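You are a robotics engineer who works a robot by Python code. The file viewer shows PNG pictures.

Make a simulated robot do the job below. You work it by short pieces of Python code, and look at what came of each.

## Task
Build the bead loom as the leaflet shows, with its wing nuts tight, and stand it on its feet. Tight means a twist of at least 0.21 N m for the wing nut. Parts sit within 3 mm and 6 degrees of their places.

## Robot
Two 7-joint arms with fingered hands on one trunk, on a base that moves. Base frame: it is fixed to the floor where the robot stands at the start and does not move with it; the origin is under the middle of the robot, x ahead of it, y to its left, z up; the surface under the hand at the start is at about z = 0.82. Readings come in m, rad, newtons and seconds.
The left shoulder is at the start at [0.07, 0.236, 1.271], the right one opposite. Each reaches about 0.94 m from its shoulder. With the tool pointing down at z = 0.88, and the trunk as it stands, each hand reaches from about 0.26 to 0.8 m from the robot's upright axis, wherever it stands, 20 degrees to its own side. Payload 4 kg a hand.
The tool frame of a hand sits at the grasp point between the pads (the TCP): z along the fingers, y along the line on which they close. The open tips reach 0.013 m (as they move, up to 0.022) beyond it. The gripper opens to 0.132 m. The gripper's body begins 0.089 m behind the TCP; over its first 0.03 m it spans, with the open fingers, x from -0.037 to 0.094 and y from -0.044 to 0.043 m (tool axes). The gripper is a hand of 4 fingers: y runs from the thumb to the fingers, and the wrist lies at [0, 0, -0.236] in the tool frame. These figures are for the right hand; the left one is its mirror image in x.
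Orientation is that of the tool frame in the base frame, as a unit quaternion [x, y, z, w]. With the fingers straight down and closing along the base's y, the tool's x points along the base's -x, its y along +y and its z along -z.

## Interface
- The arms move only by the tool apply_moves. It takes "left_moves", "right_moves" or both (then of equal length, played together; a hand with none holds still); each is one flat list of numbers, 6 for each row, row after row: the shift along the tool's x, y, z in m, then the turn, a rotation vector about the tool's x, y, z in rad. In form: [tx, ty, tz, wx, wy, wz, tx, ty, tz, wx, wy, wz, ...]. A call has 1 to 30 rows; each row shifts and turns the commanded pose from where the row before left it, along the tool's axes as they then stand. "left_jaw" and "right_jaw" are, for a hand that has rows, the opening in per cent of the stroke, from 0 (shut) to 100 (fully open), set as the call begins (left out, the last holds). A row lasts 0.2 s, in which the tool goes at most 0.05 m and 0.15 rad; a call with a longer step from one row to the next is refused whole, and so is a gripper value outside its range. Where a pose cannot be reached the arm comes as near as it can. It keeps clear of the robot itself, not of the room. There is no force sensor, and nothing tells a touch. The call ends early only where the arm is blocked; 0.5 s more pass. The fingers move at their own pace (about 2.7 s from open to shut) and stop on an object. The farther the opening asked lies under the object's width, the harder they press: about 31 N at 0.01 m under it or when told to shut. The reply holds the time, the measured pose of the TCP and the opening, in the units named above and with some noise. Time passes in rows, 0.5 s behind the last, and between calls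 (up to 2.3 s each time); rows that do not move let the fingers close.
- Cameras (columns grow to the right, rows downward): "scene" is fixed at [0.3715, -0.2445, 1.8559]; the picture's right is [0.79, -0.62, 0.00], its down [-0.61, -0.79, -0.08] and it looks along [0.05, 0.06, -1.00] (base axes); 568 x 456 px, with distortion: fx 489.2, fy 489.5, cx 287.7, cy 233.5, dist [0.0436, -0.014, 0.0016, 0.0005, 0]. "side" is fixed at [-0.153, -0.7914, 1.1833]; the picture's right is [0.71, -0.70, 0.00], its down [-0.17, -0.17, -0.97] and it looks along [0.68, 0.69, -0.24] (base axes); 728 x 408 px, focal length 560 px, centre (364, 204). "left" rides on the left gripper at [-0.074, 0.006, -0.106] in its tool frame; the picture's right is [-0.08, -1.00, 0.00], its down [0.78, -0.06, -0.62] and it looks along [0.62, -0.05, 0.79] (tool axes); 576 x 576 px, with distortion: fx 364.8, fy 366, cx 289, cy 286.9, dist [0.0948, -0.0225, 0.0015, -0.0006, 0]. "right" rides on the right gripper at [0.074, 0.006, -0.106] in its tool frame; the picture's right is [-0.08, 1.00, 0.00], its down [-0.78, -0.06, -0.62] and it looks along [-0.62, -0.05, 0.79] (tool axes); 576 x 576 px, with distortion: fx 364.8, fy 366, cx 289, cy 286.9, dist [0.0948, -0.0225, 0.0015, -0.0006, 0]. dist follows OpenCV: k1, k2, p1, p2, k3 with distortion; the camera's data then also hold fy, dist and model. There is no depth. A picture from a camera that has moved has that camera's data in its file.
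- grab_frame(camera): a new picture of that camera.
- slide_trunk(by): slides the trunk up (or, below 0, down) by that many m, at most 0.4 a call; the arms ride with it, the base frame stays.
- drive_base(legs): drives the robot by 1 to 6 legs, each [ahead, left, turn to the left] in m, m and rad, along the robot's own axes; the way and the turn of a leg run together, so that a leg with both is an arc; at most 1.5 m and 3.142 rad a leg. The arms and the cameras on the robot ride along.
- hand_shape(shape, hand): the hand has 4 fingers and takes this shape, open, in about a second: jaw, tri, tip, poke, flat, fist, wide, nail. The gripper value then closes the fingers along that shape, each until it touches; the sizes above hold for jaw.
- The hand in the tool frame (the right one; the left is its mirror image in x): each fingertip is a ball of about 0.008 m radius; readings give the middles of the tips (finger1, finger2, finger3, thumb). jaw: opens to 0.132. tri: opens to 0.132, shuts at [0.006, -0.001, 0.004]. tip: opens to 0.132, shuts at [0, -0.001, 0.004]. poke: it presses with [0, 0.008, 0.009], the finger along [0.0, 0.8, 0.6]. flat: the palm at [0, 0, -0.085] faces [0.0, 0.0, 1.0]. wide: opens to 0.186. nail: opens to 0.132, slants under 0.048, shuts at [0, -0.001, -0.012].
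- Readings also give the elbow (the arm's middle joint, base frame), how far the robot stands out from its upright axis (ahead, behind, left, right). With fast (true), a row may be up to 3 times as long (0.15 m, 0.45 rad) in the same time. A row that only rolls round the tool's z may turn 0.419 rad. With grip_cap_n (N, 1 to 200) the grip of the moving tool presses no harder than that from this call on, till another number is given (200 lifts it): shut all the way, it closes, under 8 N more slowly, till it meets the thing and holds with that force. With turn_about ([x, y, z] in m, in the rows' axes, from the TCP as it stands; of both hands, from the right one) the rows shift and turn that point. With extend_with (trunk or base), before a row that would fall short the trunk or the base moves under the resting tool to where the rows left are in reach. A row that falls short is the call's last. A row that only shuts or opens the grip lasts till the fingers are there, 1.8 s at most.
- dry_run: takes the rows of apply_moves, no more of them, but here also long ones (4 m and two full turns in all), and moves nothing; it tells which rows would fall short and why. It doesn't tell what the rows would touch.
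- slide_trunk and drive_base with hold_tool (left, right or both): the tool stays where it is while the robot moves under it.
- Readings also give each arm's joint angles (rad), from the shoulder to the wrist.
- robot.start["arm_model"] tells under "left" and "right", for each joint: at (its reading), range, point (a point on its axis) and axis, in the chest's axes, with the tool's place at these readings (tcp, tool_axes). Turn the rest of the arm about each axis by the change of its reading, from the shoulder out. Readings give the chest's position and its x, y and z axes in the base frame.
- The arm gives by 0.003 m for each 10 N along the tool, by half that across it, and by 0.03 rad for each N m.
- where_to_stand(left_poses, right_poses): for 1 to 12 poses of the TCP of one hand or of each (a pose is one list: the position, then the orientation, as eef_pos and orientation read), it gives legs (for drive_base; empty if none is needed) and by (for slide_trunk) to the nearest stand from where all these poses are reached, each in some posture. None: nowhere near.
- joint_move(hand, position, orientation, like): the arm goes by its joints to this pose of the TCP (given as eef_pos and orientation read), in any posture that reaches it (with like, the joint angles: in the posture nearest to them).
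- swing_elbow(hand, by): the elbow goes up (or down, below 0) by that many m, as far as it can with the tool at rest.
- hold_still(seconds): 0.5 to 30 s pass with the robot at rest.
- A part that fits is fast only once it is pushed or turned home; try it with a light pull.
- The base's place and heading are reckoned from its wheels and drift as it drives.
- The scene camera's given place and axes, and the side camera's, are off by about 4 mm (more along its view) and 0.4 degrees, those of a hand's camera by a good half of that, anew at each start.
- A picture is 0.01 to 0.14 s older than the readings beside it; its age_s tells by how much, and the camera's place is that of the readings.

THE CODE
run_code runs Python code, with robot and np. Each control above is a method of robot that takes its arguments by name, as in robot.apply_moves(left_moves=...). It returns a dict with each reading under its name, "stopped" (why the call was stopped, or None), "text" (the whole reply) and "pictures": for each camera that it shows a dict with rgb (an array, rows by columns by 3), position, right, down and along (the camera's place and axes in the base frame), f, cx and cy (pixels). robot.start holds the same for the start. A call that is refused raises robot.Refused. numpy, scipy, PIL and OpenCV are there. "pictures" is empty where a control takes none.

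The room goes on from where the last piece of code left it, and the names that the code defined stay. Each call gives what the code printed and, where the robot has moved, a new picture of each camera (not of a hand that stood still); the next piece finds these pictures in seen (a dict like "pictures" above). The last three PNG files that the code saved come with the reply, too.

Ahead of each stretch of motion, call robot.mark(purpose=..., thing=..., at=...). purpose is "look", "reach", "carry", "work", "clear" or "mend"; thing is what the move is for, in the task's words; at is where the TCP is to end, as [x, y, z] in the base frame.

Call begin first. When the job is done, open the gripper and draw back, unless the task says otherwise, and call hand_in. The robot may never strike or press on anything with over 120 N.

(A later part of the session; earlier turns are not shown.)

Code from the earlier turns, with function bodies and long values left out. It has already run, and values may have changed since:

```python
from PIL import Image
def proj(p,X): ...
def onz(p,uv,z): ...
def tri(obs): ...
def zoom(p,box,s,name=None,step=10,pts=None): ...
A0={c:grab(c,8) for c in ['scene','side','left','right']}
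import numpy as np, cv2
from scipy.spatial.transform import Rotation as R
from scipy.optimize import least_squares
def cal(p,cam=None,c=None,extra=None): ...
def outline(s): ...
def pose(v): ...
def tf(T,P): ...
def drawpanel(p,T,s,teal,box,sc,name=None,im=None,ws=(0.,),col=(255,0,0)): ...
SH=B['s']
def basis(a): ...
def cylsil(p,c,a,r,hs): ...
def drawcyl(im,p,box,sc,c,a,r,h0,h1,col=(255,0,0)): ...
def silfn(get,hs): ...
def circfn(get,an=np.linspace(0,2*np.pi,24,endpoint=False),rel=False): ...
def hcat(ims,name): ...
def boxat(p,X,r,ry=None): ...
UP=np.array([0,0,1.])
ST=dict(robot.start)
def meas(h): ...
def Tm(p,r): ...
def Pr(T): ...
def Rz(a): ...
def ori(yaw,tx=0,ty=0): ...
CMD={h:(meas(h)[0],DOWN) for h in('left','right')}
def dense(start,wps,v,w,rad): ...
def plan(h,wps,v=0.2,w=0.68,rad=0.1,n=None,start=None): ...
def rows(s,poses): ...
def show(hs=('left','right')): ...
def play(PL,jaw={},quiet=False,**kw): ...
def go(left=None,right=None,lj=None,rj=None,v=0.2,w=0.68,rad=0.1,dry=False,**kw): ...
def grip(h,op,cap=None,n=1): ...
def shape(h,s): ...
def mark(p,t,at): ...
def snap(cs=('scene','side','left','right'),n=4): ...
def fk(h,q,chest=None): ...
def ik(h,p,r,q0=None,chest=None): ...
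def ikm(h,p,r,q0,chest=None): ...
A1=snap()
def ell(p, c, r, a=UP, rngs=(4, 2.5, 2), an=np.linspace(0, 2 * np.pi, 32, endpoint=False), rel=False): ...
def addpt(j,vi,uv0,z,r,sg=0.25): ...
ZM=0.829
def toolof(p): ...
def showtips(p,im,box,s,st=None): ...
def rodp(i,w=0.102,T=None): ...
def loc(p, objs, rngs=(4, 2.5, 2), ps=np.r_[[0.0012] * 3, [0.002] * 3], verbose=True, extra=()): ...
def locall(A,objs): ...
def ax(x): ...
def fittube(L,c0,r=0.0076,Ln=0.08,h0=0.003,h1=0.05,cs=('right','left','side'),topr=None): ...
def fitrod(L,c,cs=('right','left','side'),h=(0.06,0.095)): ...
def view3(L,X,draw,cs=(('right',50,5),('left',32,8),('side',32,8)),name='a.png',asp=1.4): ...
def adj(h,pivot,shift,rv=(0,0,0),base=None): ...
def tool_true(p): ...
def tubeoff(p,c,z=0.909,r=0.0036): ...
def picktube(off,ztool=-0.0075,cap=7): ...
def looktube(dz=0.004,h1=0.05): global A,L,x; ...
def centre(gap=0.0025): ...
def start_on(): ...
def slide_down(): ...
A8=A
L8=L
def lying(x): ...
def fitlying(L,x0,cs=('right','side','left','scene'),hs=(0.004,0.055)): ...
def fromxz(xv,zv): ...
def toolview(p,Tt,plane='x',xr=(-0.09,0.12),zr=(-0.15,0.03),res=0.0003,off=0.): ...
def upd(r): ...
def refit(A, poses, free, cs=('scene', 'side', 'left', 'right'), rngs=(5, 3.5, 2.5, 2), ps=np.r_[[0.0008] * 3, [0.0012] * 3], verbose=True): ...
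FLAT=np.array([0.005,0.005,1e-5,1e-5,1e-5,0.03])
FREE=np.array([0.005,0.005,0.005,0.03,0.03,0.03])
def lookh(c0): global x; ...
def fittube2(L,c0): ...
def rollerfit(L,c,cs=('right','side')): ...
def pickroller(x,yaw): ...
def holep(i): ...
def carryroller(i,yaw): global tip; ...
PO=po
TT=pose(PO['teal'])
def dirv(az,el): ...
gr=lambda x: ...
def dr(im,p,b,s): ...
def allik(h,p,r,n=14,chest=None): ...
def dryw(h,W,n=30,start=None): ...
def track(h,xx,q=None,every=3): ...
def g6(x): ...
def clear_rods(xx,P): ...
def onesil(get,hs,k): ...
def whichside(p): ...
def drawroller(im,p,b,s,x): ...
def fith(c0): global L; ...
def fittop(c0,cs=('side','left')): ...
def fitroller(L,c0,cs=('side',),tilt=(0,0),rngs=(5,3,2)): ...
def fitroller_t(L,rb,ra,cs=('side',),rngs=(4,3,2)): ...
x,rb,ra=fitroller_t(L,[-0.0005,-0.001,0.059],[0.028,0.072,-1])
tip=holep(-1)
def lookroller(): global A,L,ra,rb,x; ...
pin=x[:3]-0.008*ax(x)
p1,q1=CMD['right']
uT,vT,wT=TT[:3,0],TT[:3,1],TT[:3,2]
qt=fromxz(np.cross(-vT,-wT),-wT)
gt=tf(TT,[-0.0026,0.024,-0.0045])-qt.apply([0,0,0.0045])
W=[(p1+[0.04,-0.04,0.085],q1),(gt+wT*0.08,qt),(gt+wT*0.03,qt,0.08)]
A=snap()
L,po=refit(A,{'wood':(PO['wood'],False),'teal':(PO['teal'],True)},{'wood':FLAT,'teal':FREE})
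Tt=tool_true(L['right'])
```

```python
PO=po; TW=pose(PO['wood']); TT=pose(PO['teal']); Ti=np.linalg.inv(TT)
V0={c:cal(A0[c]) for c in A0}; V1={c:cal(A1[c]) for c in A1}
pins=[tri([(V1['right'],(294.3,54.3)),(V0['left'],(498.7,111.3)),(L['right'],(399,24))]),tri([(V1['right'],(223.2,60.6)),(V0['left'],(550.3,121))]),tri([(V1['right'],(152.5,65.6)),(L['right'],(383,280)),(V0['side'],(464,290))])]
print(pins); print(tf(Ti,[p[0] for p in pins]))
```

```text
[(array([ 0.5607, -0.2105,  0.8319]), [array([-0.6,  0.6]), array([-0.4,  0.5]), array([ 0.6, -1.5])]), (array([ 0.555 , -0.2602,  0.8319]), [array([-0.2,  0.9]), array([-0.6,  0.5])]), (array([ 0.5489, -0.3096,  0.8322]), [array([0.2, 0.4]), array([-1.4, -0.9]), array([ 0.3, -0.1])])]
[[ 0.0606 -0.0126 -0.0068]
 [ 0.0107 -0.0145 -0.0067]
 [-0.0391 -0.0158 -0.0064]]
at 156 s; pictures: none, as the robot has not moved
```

```python
uT,vT,wT=TT[:3,0],TT[:3,1],TT[:3,2]
p0,q0=CMD['right']; mid=tf(Tt,[0,0.0395,0.0048])
p1,q1=adj('right',mid,0.0008*uT-0.0008*vT-0.0275*wT,-0.04*uT)
go(right=[(p1+0.008*wT,q1,0.05),(p1,q1,0.025)],rj=0.056)
A=snap(('right','side')); print(np.array(ST['right_fingertips']))
Lr=loc(A['right'],[(TW,False),(TT,True)]); print('tips in teal frame',tf(Ti@tool_true(Lr),np.array(ST['right_fingertips'])))
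```

```text
t 157.1 rows 5
right pos [ 0.5192 -0.266   0.8488] err mm [1.3 1.1 2.6] rot err mrad [-1.1 -2.2 -0.9] open 0.0558 j [ 1.68  0.67 -2.1   1.57 -1.18  0.2   2.61]
[[ 0.0234  0.0351  0.0052]
 [ 0.001   0.036   0.0046]
 [-0.0224  0.0361  0.0046]
 [-0.0001 -0.0379  0.0031]]
 loc right 177 med 0.12 [ 1.   0.4 -0.3 -0.8  2.1 -1.6]
tips in teal frame [[ 0.0227 -0.0121  0.0003]
 [ 0.0003 -0.013   0.001 ]
 [-0.0231 -0.0131  0.0011]
 [-0.0008  0.0609 -0.0006]]
at 157 s; pictures: scene, right, side
```

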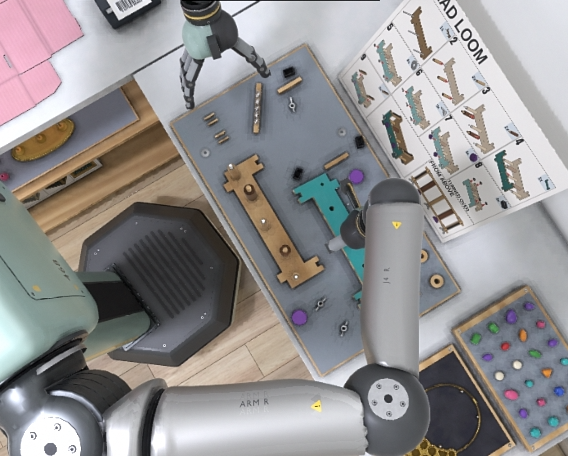

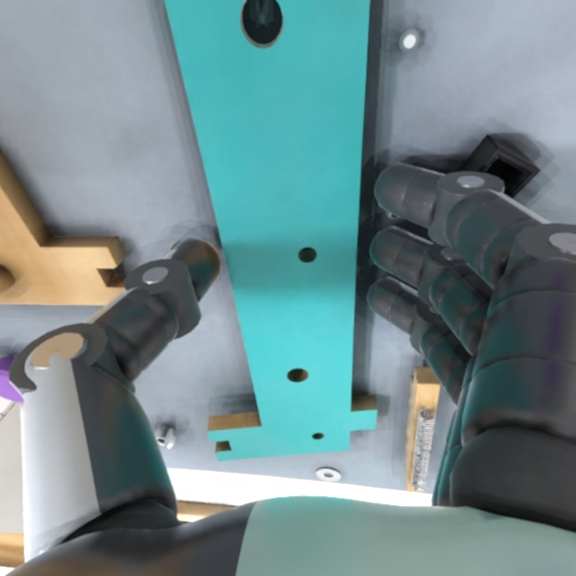

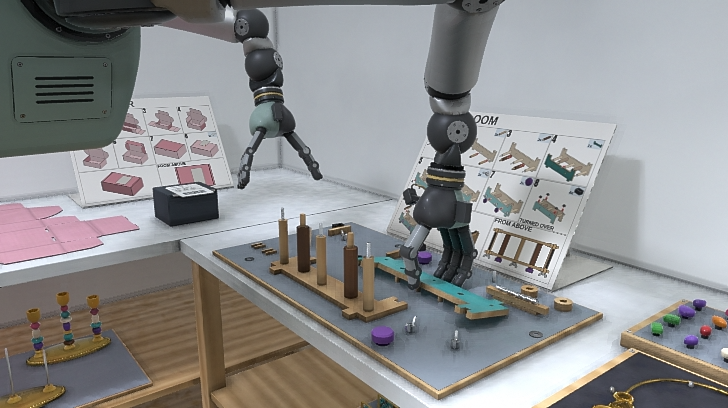

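```python
SNAPS=[]
_snap=snap
def snap(cs=('scene','side','left','right'),n=4):
    A=_snap(cs,n); SNAPS.append((ST['t'],{c:{k:v for k,v in p.items() if k!='f32'} for c,p in A.items()},{k:v.copy() for k,v in PO.items()})); return A
A=snap(n=8); L=locall(A,[(TW,False),(TT,True)]); Tt=tool_true(L['right']); tips=tf(Tt,np.array(ST['right_fingertips']))
def balls(im,p,box,s,tips,r=(0.0075,0.0075,0.0075,0.0095)):
    for t,rr in zip(tips,r):
        e,f,a=basis(t-p['position']); an=np.linspace(0,2*np.pi,32); q=(proj(p,t+rr*(np.outer(np.cos(an),e)+np.outer(np.sin(an),f)))-box[:2]+0.5)*s-0.5
        if np.abs(q).max()<1e4: cv2.polylines(im,[np.round(q*16).astype(np.int32)],False,(255,255,0),1,cv2.LINE_AA,4)
    return im
ims=[]
for c,r_,s in(('side',38,11),('left',38,11)):
    p=L[c]; box=boxat(p,tips.mean(0),r_,30); im=drawpanel(p,TT,SH,True,box,s,ws=(0,-0.009)); balls(im,p,box,s,tips); ims.append(im)
hcat(ims,'a.png')
p=L['right']; box=np.array([130,140,460,340]); im=drawpanel(p,TT,SH,True,box,4,ws=(0,-0.009)); balls(im,p,box,4,tips); Image.fromarray(im).save('b.png')
```

```text
loc left 261 med 0.12 [-1.2  0.4  0.4 -0.5 -2.3  1.4]
 loc right 177 med 0.12 [ 1.   0.4 -0.3 -0.8  2.2 -1.5]
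at 157 s; pictures: a.png, b.png
```

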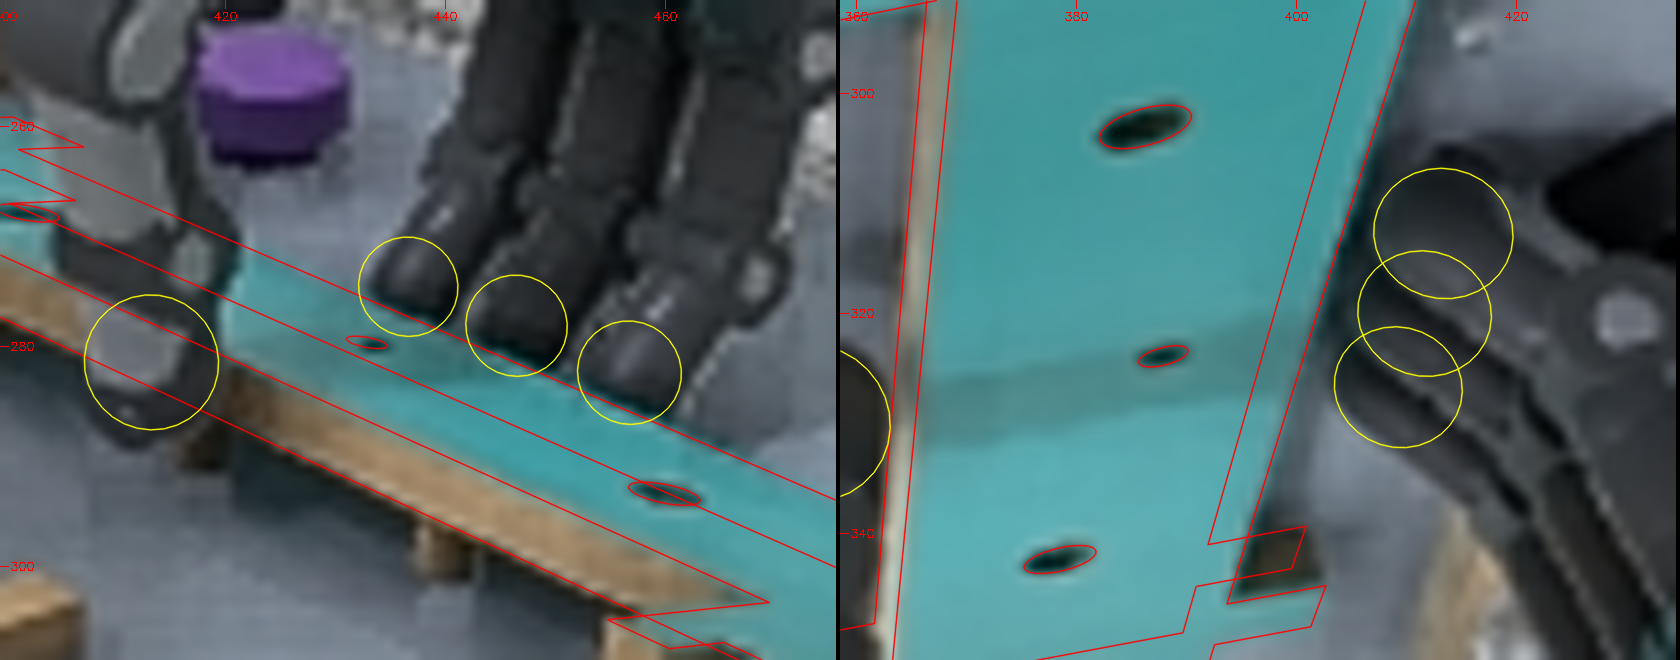

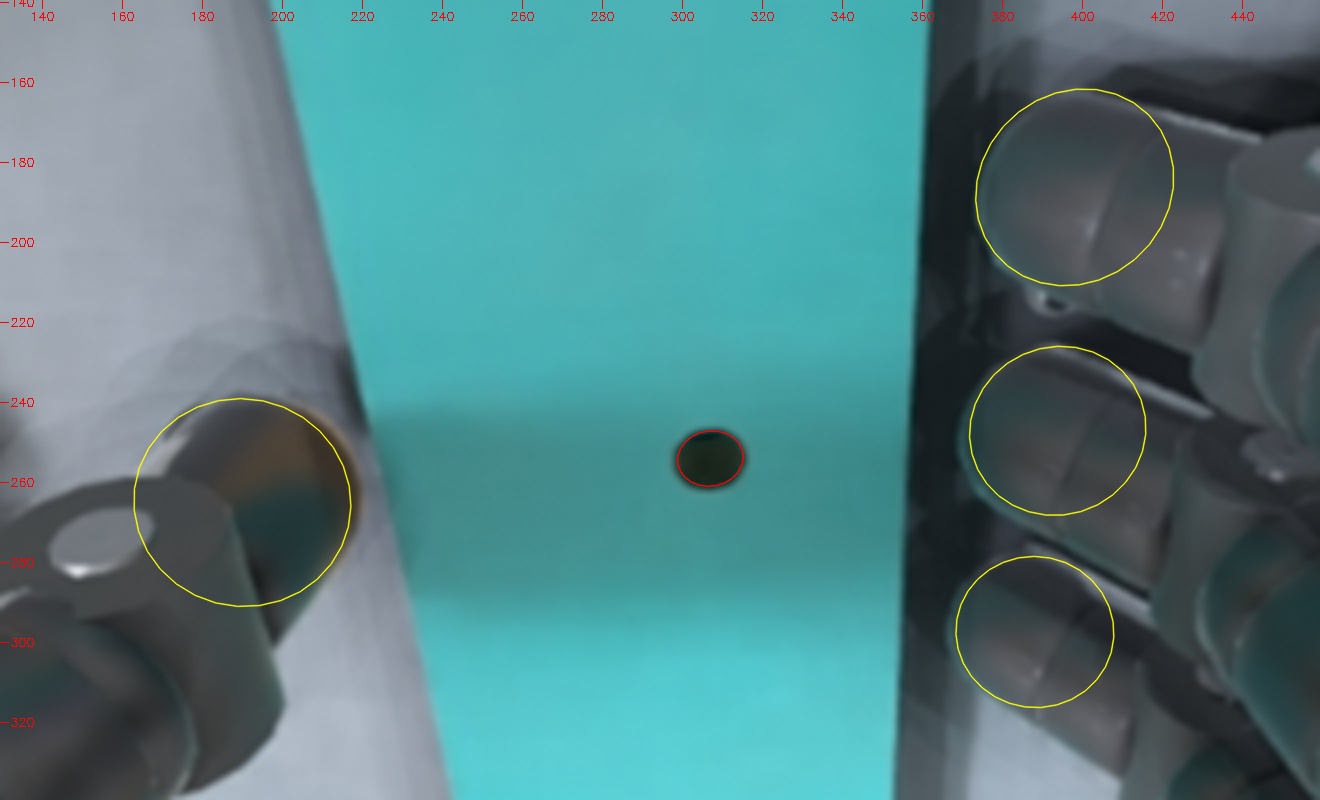

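```python
zoom(cal(A8['side']) if False else L8['side'],(388,268,452,308),16,'a.png',5)
p=SNAPS[-1][1]['side']
for uv in[(397,280.6),(417.6,290.2),(440,300.6)]:
    X=onz(L8['side'],uv,ZM); print(X,tf(Ti,X))
zoom(L['side'],(388,262,452,308),16,'b.png',5)
o=outline(SH); x0,y0=o.T; x1,y1=np.roll(o,-1,0).T; cr=x0*y1-x1*y0; print('area',cr.sum()/2,'com v',((y0+y1)*cr).sum()/3/cr.sum())
```

```text
[ 0.5075 -0.2028  0.829 ] [ 0.0603  0.0397 -0.0194]
[ 0.5007 -0.2534  0.829 ] [ 0.0092  0.0388 -0.0195]
[ 0.4941 -0.3037  0.829 ] [-0.0415  0.0378 -0.0196]
area 0.015658000000000002 com v 0.02713973687571849
at 157 s; pictures: a.png, b.png
```

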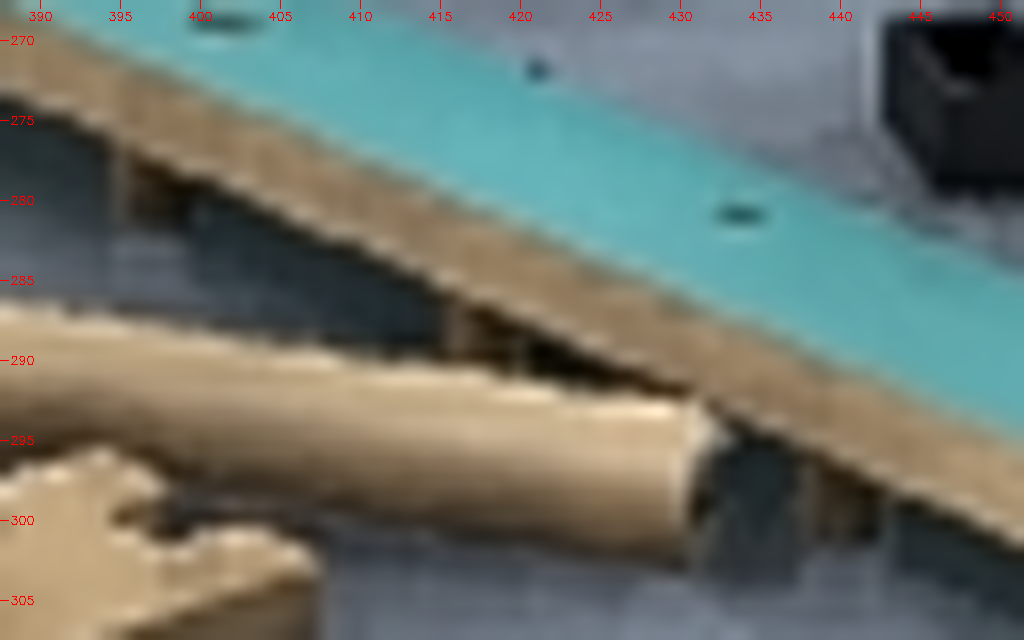

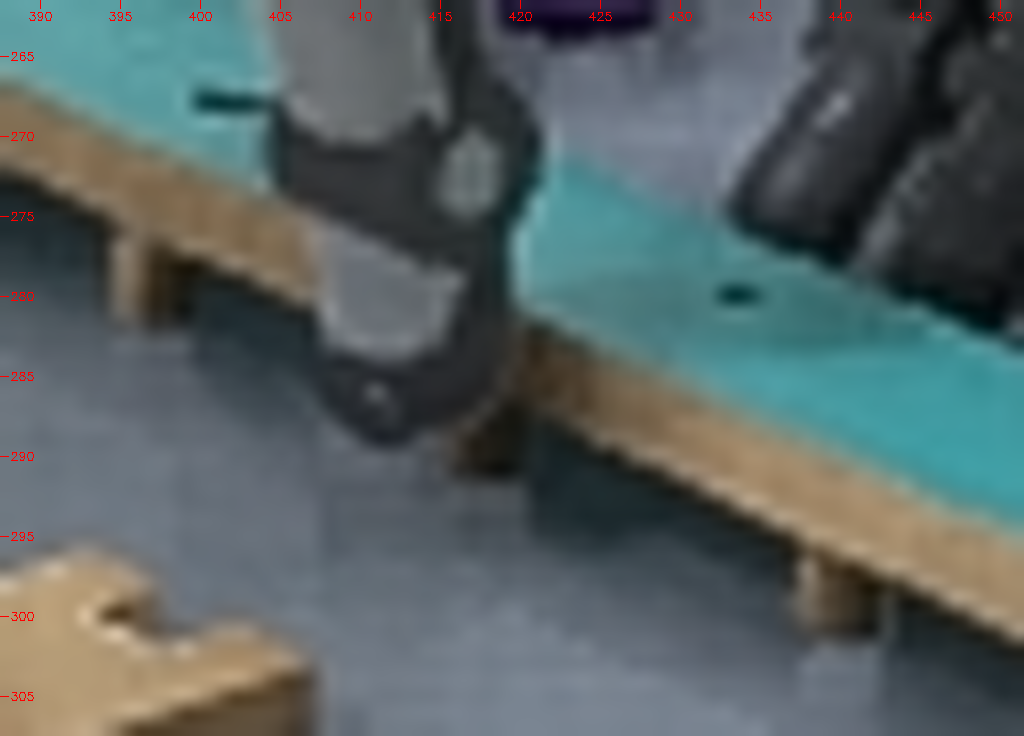

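```python
p0,q0=CMD['right']; mid=tips[:3].mean(0)
p1,q1=adj('right',mid,[0,0,0.0008],-0.05*uT)
play({'right':[(p1,q1)]*2},{'right':0.05},quiet=True)
grip('right',0,cap=10)
Ag=snap(('right','side'))
go(right=[(p1+[0,0,0.014],q1)],v=0.02); print(np.array(ST['right_fingertips']))
def lookteal(guess,cs=('scene','side','left','right'),rngs=(6,4,2.5,2)):
    global A,L,Tt,TH,hv
    A=snap(); L,po=refit(A,{'wood':(PO['wood'],False),'teal':(guess,True)},{'wood':FLAT*[0.4,0.4,1,1,1,0.3],'teal':FREE},cs=cs,rngs=rngs)
    PO.update(po); globals().update(TW=pose(po['wood']),TT=pose(po['teal']))
    Tt=tool_true(L['right']); TH=np.linalg.inv(Tt)@TT
    print('tips in teal frame',tf(np.linalg.inv(TH),np.array(ST['right_fingertips'])))
lookteal(PO['teal']+[0,0,0.011,0,0,0])
```

```text
t 158.9 rows 1
right pos [ 0.5194 -0.2655  0.8465] err mm [1.7 1.6 1.2] rot err mrad [ 5.1 -6.6 -4. ] open 0.0461 j [ 1.68  0.71 -2.1   1.64 -1.15  0.13  2.64]
[[ 0.0234  0.0313  0.0056]
 [ 0.0004  0.0307  0.0048]
 [-0.0236  0.0316  0.0053]
 [ 0.0002 -0.0314  0.0033]]
t 160.2 rows 5
right pos [ 0.5174 -0.2659  0.8581] err mm [-0.3  1.2 -1.2] rot err mrad [ 7.3  3.1 -4. ] open 0.0449 j [ 1.7   0.72 -2.09  1.65 -1.18  0.14  2.64]
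[[ 0.0231  0.0298  0.0046]
 [ 0.0007  0.0294  0.0046]
 [-0.0229  0.0305  0.0052]
 [ 0.0002 -0.0314  0.0033]]
  [('scene', 'wood', 146, 0.05), ('scene', 'teal', 64, 0.08), ('side', 'wood', 112, 0.07), ('side', 'teal', 139, 0.15), ('left', 'wood', 81, 0.17), ('left', 'teal', 179, 0.1), ('right', 'wood', 33, 0.09), ('right', 'teal', 149, 0.14)]
   wood [ 0.3769 -0.1385  0.8382  0.0001  0.0001 -1.6975] moved [-0. -0. -0.  0. -0. -0.]
   teal [ 0.5409 -0.2687  0.8522  0.1886 -0.0001  1.4361] moved [ 0.3  0.1 -0.   7.2 -5.7 17.4]
tips in teal frame [[ 0.0219 -0.0056  0.0003]
 [-0.0005 -0.0048  0.0002]
 [-0.0241 -0.0056 -0.0003]
 [ 0.      0.0559 -0.0041]]
at 160 s; pictures: scene, right, side
```

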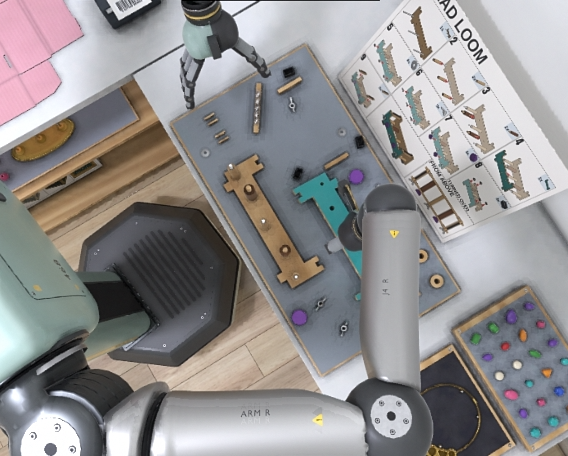

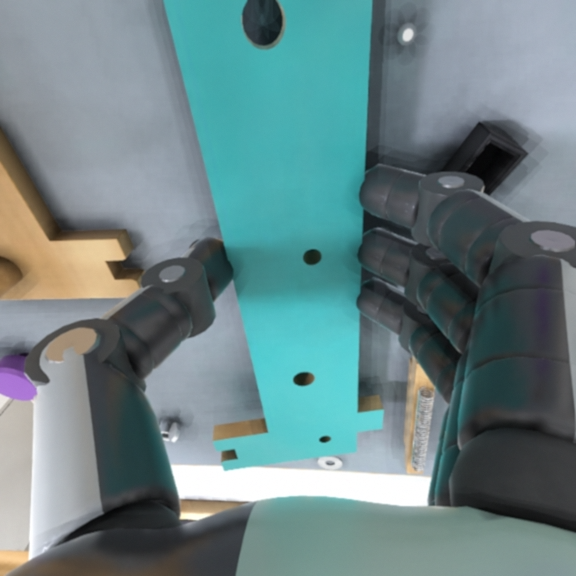

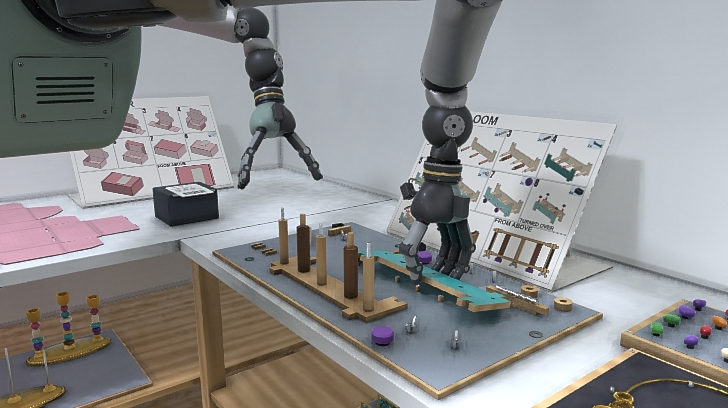

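```python
def tool_for(Tteal): return Pr(Tteal@np.linalg.inv(TH))
def posevec(T):
    yaw=np.arctan2(T[1,0],T[0,0]); rv=R.from_matrix(Rz(-yaw).as_matrix()@T[:3,:3]).as_rotvec()
    v=least_squares(lambda v:(pose(np.r_[T[:3,3],v])[:3,:3]-T[:3,:3]).ravel(),[rv[0],rv[1],yaw]).x; return np.r_[T[:3,3],v]
p0,q0=CMD['right']; TH0=TH.copy()
T1=pose([0.525,-0.25,0.972,0,0,PO['teal'][5]]); p1,q1=tool_for(T1)
mark('carry','teal side',tf(TW,[0,0.024,0.088]))
go(right=[(p0+[0,0,0.03],q0,0.06),(p1,q1)],v=0.08,rad=0.15)
lookteal(posevec(Tm(*meas('right'))@TH0)); print(np.round((TH-TH0)*1000,1)[:3])
```

```text
t 162.4 rows 10
right pos [ 0.4992 -0.2461  0.9729] err mm [-1.   1.3 -1.2] rot err mrad [ 4.5  3.9 -0.8] open 0.0448 j [ 1.94  0.83 -2.01  2.01 -1.29  0.07  2.87]
  [('scene', 'wood', 145, 0.05), ('scene', 'teal', 44, 0.13), ('side', 'wood', 112, 0.08), ('side', 'teal', 152, 0.15), ('left', 'wood', 80, 0.17), ('left', 'teal', 166, 0.23), ('right', 'wood', 57, 0.09), ('right', 'teal', 153, 0.21)]
   wood [ 0.3769 -0.1383  0.8382  0.0001  0.0001 -1.6974] moved [ 0.1  0.2 -0.  -0.   0.   0.1]
   teal [ 0.5241 -0.2505  0.9713  0.0033 -0.0028  1.4361] moved [ 0.1 -1.7  0.6 -1.1  1.2  0.8]
tips in teal frame [[ 0.0226 -0.0056  0.0007]
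 [ 0.0002 -0.0049  0.0006]
 [-0.0234 -0.0056  0.    ]
 [ 0.0008  0.0558 -0.0036]]
[[ 0.   0.2  0.6 -0.7]
 [ 0.1 -0.1 -1.  -0.1]
 [ 0.6  1.  -0.1  0.4]]
at 162 s; pictures: scene, right, side
```

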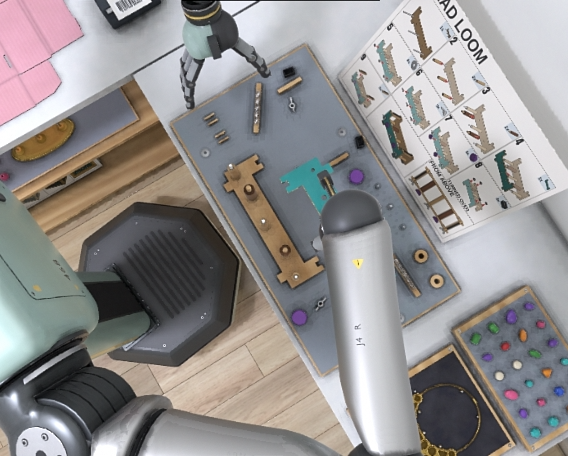

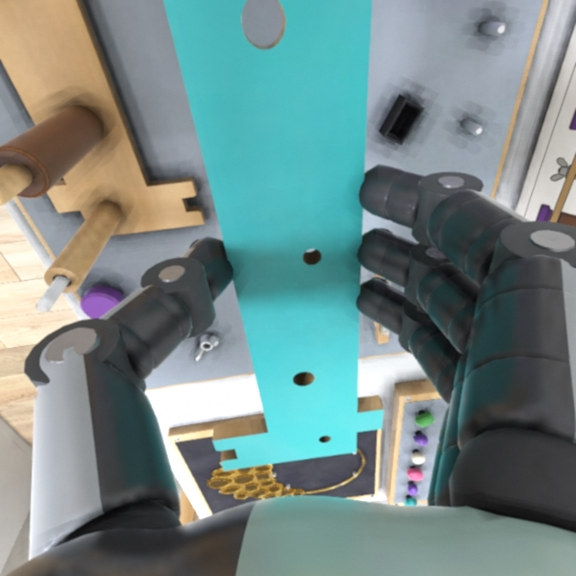

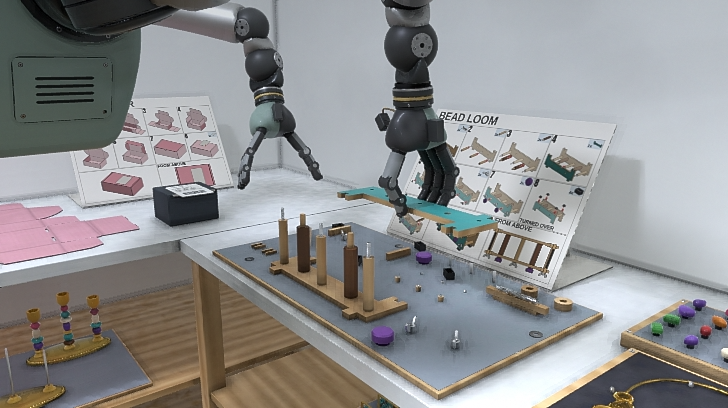

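```python
yw=PO['wood'][5]+2*np.pi; y0=PO['teal'][5]
Tf=TW.copy(); Tf[2,3]=0.941+0.005+0.009; pf,qf=tool_for(Tf); p0,q0=CMD['right']
W=[]
for s in(0.25,0.5,0.75,1.0):
    pp=p0+(pf-p0)*s**1.5; pp[2]=p0[2]+0.001; W.append((pp,Rz((yw-y0)*(s-1))*qf))
W.append((pf,qf,0.04))
r=go(right=W,w=0.55,rad=0.2,dry=True); assert 'every row' in r['text']
go(right=W,w=0.55,rad=0.2)
def tealerr():
    P=np.array([[u,v,-0.009] for u,v in[(-0.122,0.018),(-0.068,0.026),(0,0.018),(0.068,0.026),(0.122,0.018)]])
    E=tf(np.linalg.inv(TW)@TT,P)-P*[1,1,0]; print('hole minus rod (u,v) and height over wood, mm\n',np.round(E*1000,1))
lookteal(posevec(Tm(*meas('right'))@TH)); tealerr()
```

```text
34 every row is in reach
right fingertips at the last pose, as now bent (base frame): [[0.368, -0.159, 0.956], [0.371, -0.136, 0.956], [0.373, -0.113, 0.956], [0.431, -0.145, 0.952]]
t 169.9 rows 34
right pos [ 0.4013 -0.1406  0.9592] err mm [-0.3  0.9  1.7] rot err mrad [2.8 5.1 0.7] open 0.0439 j [ 2.01  0.56 -2.11  2.18 -1.11  0.23  0.13]
  [('scene', 'wood', 4, 0.12), ('scene', 'teal', 44, 0.04), ('side', 'wood', 108, 0.07), ('side', 'teal', 118, 0.13), ('left', 'wood', 75, 0.19), ('left', 'teal', 162, 0.14), ('right', 'wood', 8, 0.27), ('right', 'teal', 151, 0.13)]
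   wood [ 0.3769 -0.1384  0.8382  0.0001  0.0001 -1.6987] moved [-0.  -0.1 -0.  -0.  -0.  -1.3]
   teal [ 0.3772 -0.14    0.9565  0.0053 -0.0161 -1.6946] moved [  0.6  -2.5  -0.4  10.6 -18.4   2.2]
tips in teal frame [[ 0.0226 -0.0056  0.0009]
 [ 0.0004 -0.0054 -0.0004]
 [-0.0239 -0.0061 -0.0001]
 [ 0.0009  0.0559 -0.0036]]
hole minus rod (u,v) and height over wood, mm
 [[  1.5   0.1 107.3]
 [  1.5   0.3 108.3]
 [  1.5   0.6 109.3]
 [  1.5   0.9 110.5]
 [  1.5   1.1 111.3]]
at 170 s; pictures: scene, right, side
```

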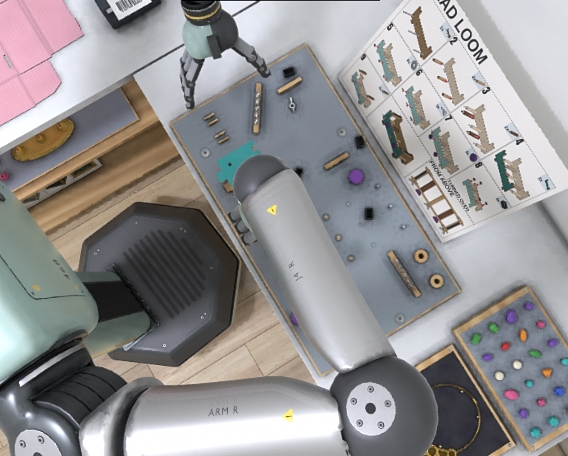

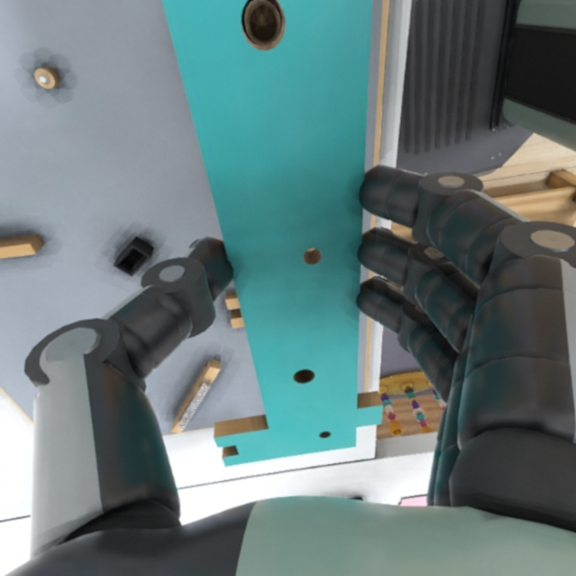

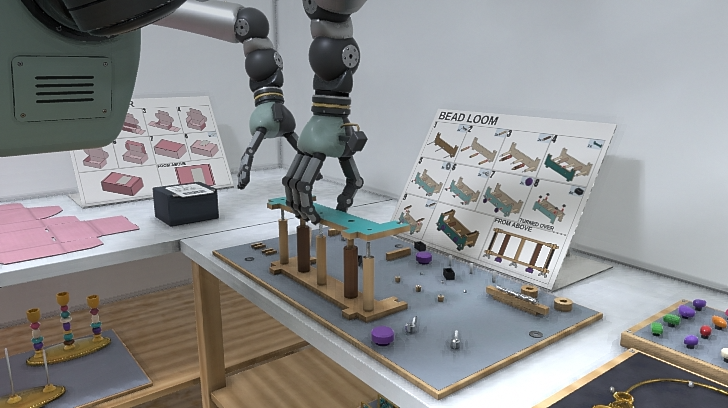

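```python
def servo_teal(w,gain=1.0,off=(0,0)):
    Tg=TW.copy(); Tg[:3,3]=tf(TW,[off[0],off[1],w+0.009]); D=Tg@np.linalg.inv(TT); piv=tf(TT,[0,0.02,-0.009])
    sh=tf(D,piv)-piv; sh[:2]*=gain
    return adj('right',piv,sh,R.from_matrix(D[:3,:3]).as_rotvec()*gain),Tg
tg,Tg=servo_teal(0.105)
go(right=[tg],v=0.02)
lookteal(posevec(Tg),rngs=(3,2.5,2)); tealerr()
def viewloom():
    ims=[]
    for c,box,s in(('side',np.array([260,190,420,260]),8),):
        im=drawpanel(L[c],TT,SH,True,box,s,ws=(0,-0.009))
        for i in(-1,0,1): drawcyl(im,L[c],box,s,rodp(i,0),UP,0.0027,0.08,0.102,(0,255,0))
        for i in(-1,1): drawcyl(im,L[c],box,s,holep(i),UP,0.0048,0.08,0.1,(0,255,0))
        Image.fromarray(im).save('a.png')
    c='left'; box=boxat(L[c],tf(TW,[-0.03,0.03,0.09]),75,70); s=6; im=drawpanel(L[c],TT,SH,True,box,s,ws=(0,-0.009))
    for i in(-1,0,1): drawcyl(im,L[c],box,s,rodp(i,0),UP,0.0027,0.08,0.102,(0,255,0))
    for i in(-1,1): drawcyl(im,L[c],box,s,holep(i),UP,0.0048,0.08,0.1,(0,255,0))
    hcat([im,zoom(L['right'],np.array([230,0,300,70]),8,None,10)],'b.png')
viewloom()
```

```text
t 170.8 rows 3
right pos [ 0.3997 -0.1398  0.954 ] err mm [-1.5  0.3  0.8] rot err mrad [-1.2  2.6  2.7] open 0.0439 j [ 2.    0.56 -2.11  2.18 -1.1   0.22  0.13]
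  [('scene', 'wood', 2, 0.24), ('scene', 'teal', 46, 0.04), ('side', 'wood', 109, 0.07), ('side', 'teal', 117, 0.1), ('left', 'wood', 72, 0.18), ('left', 'teal', 154, 0.13), ('right', 'wood', 12, 0.21), ('right', 'teal', 152, 0.14)]
   wood [ 0.3769 -0.1385  0.8382  0.0001  0.0001 -1.6991] moved [-0.  -0.  -0.  -0.  -0.  -0.4]
   teal [ 0.3755 -0.1381  0.9514  0.0015 -0.0041 -1.6946] moved [-1.4  0.4 -0.9  1.4 -4.2  4.1]
tips in teal frame [[ 0.0226 -0.0056  0.0009]
 [ 0.0004 -0.0054 -0.0004]
 [-0.0239 -0.0061 -0.    ]
 [ 0.0009  0.0559 -0.0036]]
hole minus rod (u,v) and height over wood, mm
 [[ -0.3  -2.  103.7]
 [ -0.3  -1.7 103.9]
 [ -0.3  -1.4 104.2]
 [ -0.3  -1.1 104.5]
 [ -0.3  -0.9 104.7]]
at 171 s; pictures: scene, right, side, a.png, b.png
```

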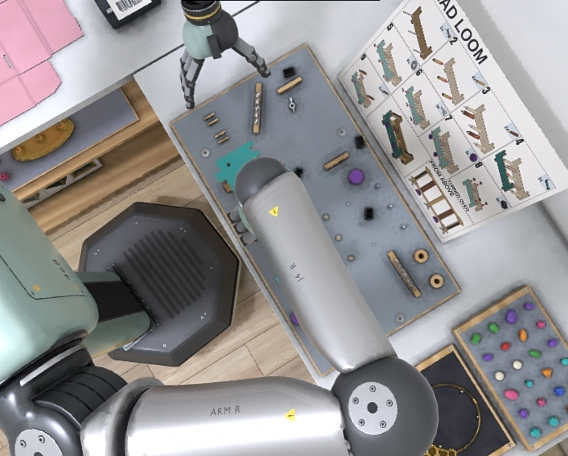

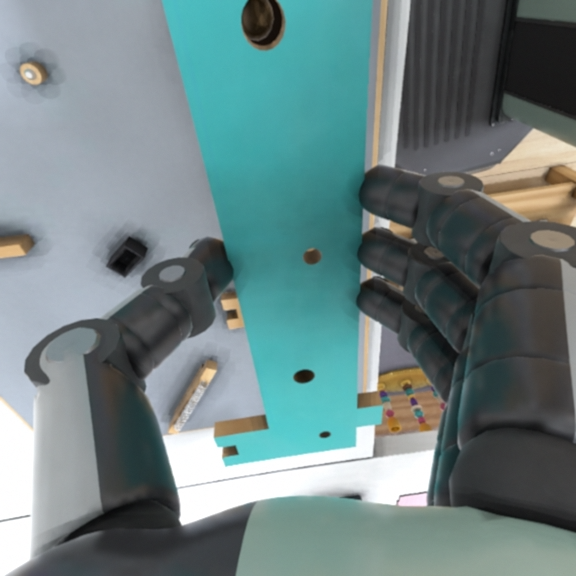

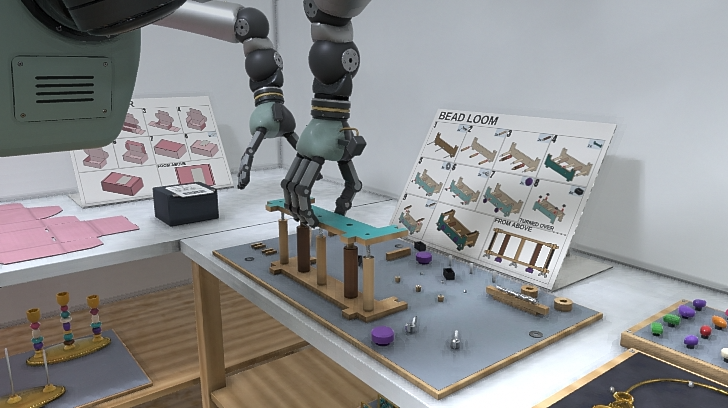

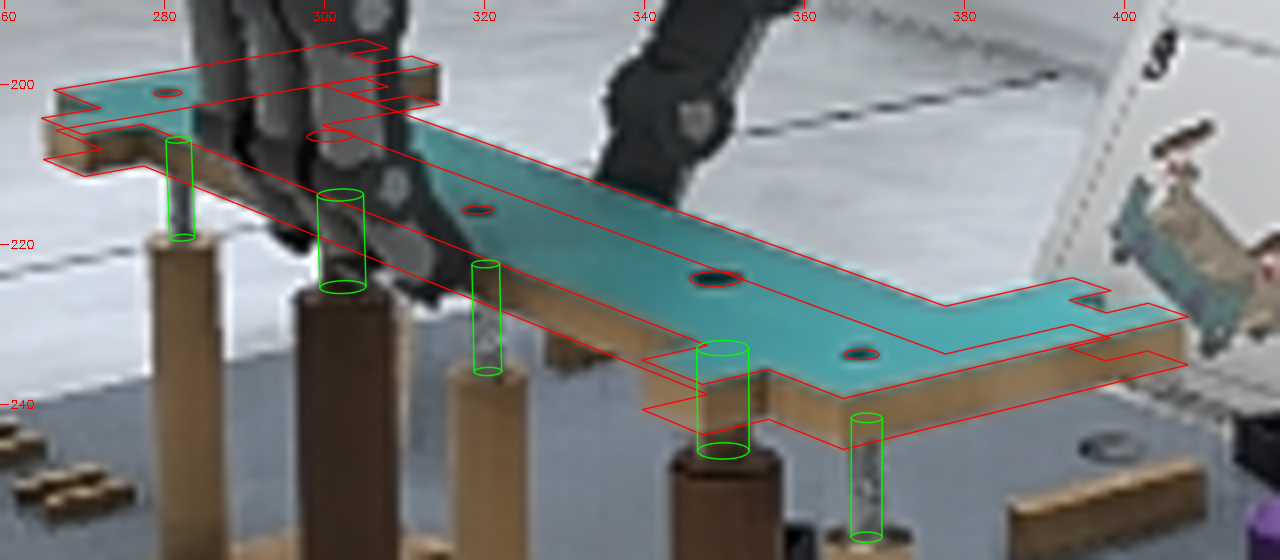

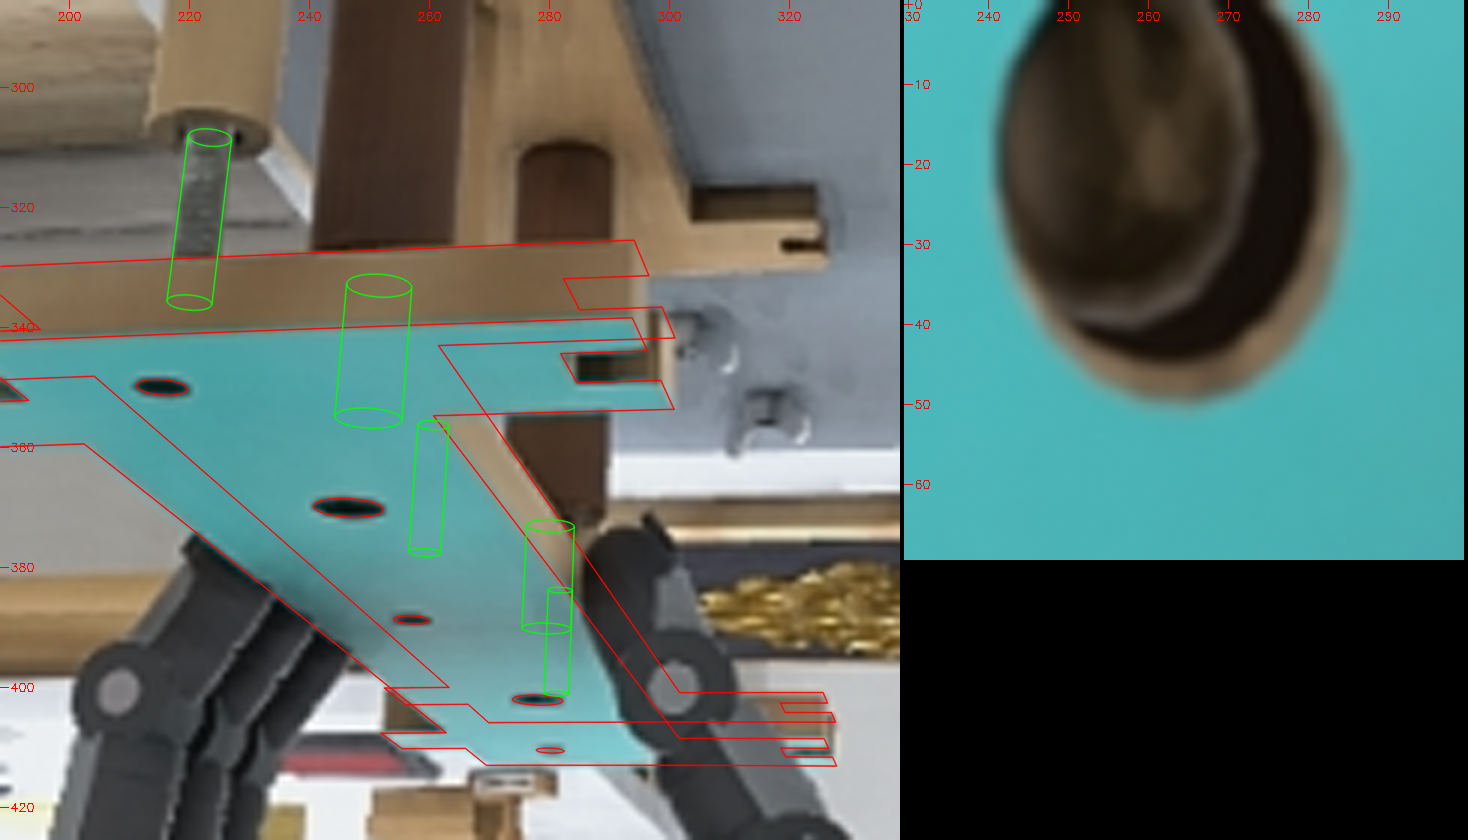

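```python
tg,Tg=servo_teal(0.1038,0.9)
play({'right':[tg]*2})
lookteal(posevec(Tg),rngs=(3,2.5,2)); tealerr(); viewloom()
```

```text
t 171.7 rows 2
right pos [ 0.4013 -0.138   0.953 ] err mm [-1.2  2.5  0.2] rot err mrad [0.7 4.2 3.6] open 0.0439 j [ 2.    0.57 -2.11  2.18 -1.09  0.22  0.12]
  [('scene', 'wood', 2, 0.95), ('scene', 'teal', 48, 0.07), ('side', 'wood', 110, 0.07), ('side', 'teal', 121, 0.12), ('left', 'wood', 71, 0.18), ('left', 'teal', 156, 0.12), ('right', 'wood', 10, 0.15), ('right', 'teal', 152, 0.12)]
   wood [ 0.3768 -0.1385  0.8382  0.0001  0.0001 -1.6976] moved [-0.1 -0.  -0.  -0.  -0.   1.5]
   teal [ 0.3768 -0.1378  0.9516 -0.0032  0.0026 -1.7005] moved [-0.1  0.7  0.5 -3.3  2.4 -1.4]
tips in teal frame [[ 0.0226 -0.0056  0.0009]
 [ 0.0004 -0.0054 -0.0003]
 [-0.0239 -0.0061  0.    ]
 [ 0.0009  0.0559 -0.0036]]
hole minus rod (u,v) and height over wood, mm
 [[ -0.7   0.2 104.6]
 [ -0.7   0.  104.4]
 [ -0.7  -0.2 104.3]
 [ -0.7  -0.4 104.1]
 [ -0.7  -0.5 104. ]]
at 172 s; pictures: scene, side, a.png, b.png
```

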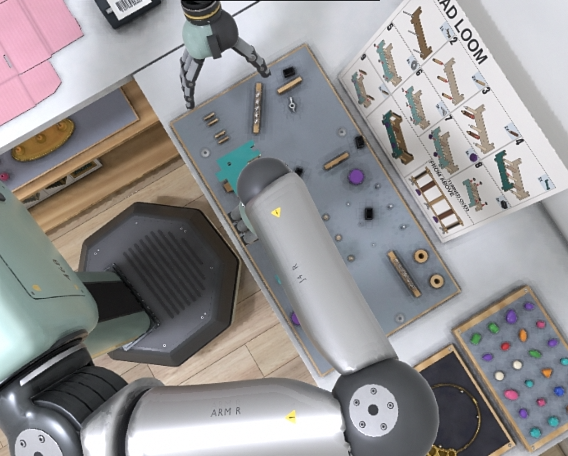

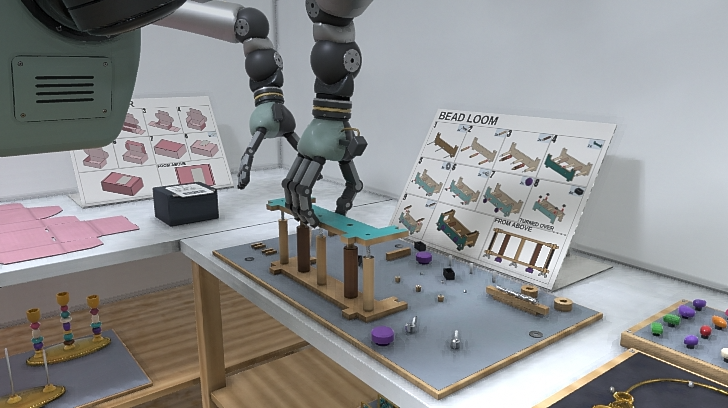

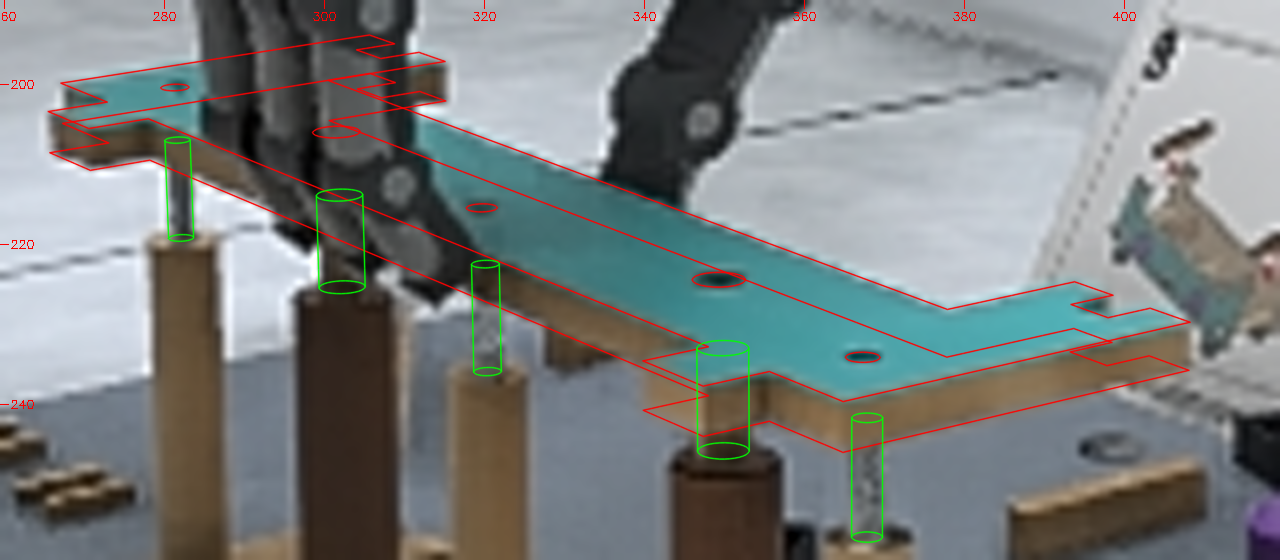

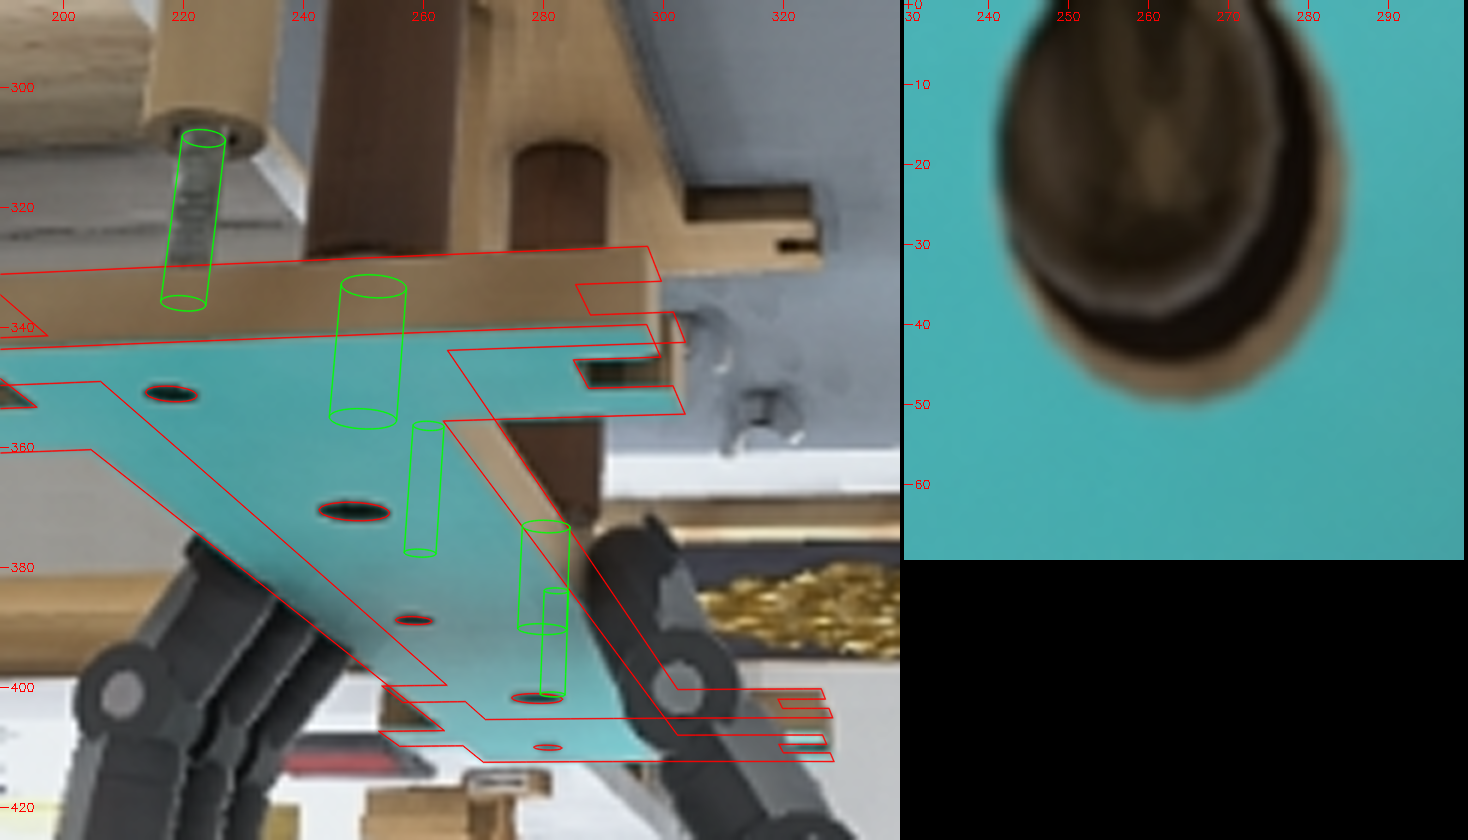

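```python
p1,q1=CMD['right']; p1=p1+0.0006*TW[:3,0]+0.0003*TW[:3,1]
play({'right':[(p1-[0,0,d],q1) for d in(0.0005,0.0015,0.003,0.0045,0.006,0.0075,0.009)]})
lookteal(PO['teal']-[0,0,0.008,0,0,0],rngs=(5,3,2.5,2)); tealerr(); viewloom()
```

```text
t 173.2 rows 7
right pos [ 0.4016 -0.1401  0.9448] err mm [-1.1  1.1  1. ] rot err mrad [0.7 4.2 3.6] open 0.0452 j [ 1.98  0.57 -2.12  2.17 -1.09  0.2   0.12]
  [('scene', 'wood', 1, 0.05), ('scene', 'teal', 51, 0.09), ('side', 'wood', 108, 0.06), ('side', 'teal', 121, 0.18), ('left', 'wood', 76, 0.19), ('left', 'teal', 165, 0.11), ('right', 'wood', 10, 0.21), ('right', 'teal', 153, 0.13)]
   wood [ 0.3769 -0.1385  0.8382  0.0001  0.0001 -1.6985] moved [ 0.  -0.  -0.  -0.  -0.  -0.8]
   teal [ 0.3774 -0.1386  0.9434 -0.0173  0.0242 -1.702 ] moved [  0.6  -0.8  -0.2 -14.1  21.7  -1.5]
tips in teal frame [[ 0.0226 -0.0057  0.0006]
 [-0.0005 -0.0055 -0.0002]
 [-0.0235 -0.0063 -0.0001]
 [ 0.0008  0.0558 -0.0035]]
hole minus rod (u,v) and height over wood, mm
 [[-0.2  0.9 98.8]
 [-0.2  0.7 97.4]
 [-0.2  0.4 95.8]
 [-0.2  0.1 94.1]
 [-0.3 -0.1 92.9]]
at 173 s; pictures: scene, right, side, a.png, b.png
```

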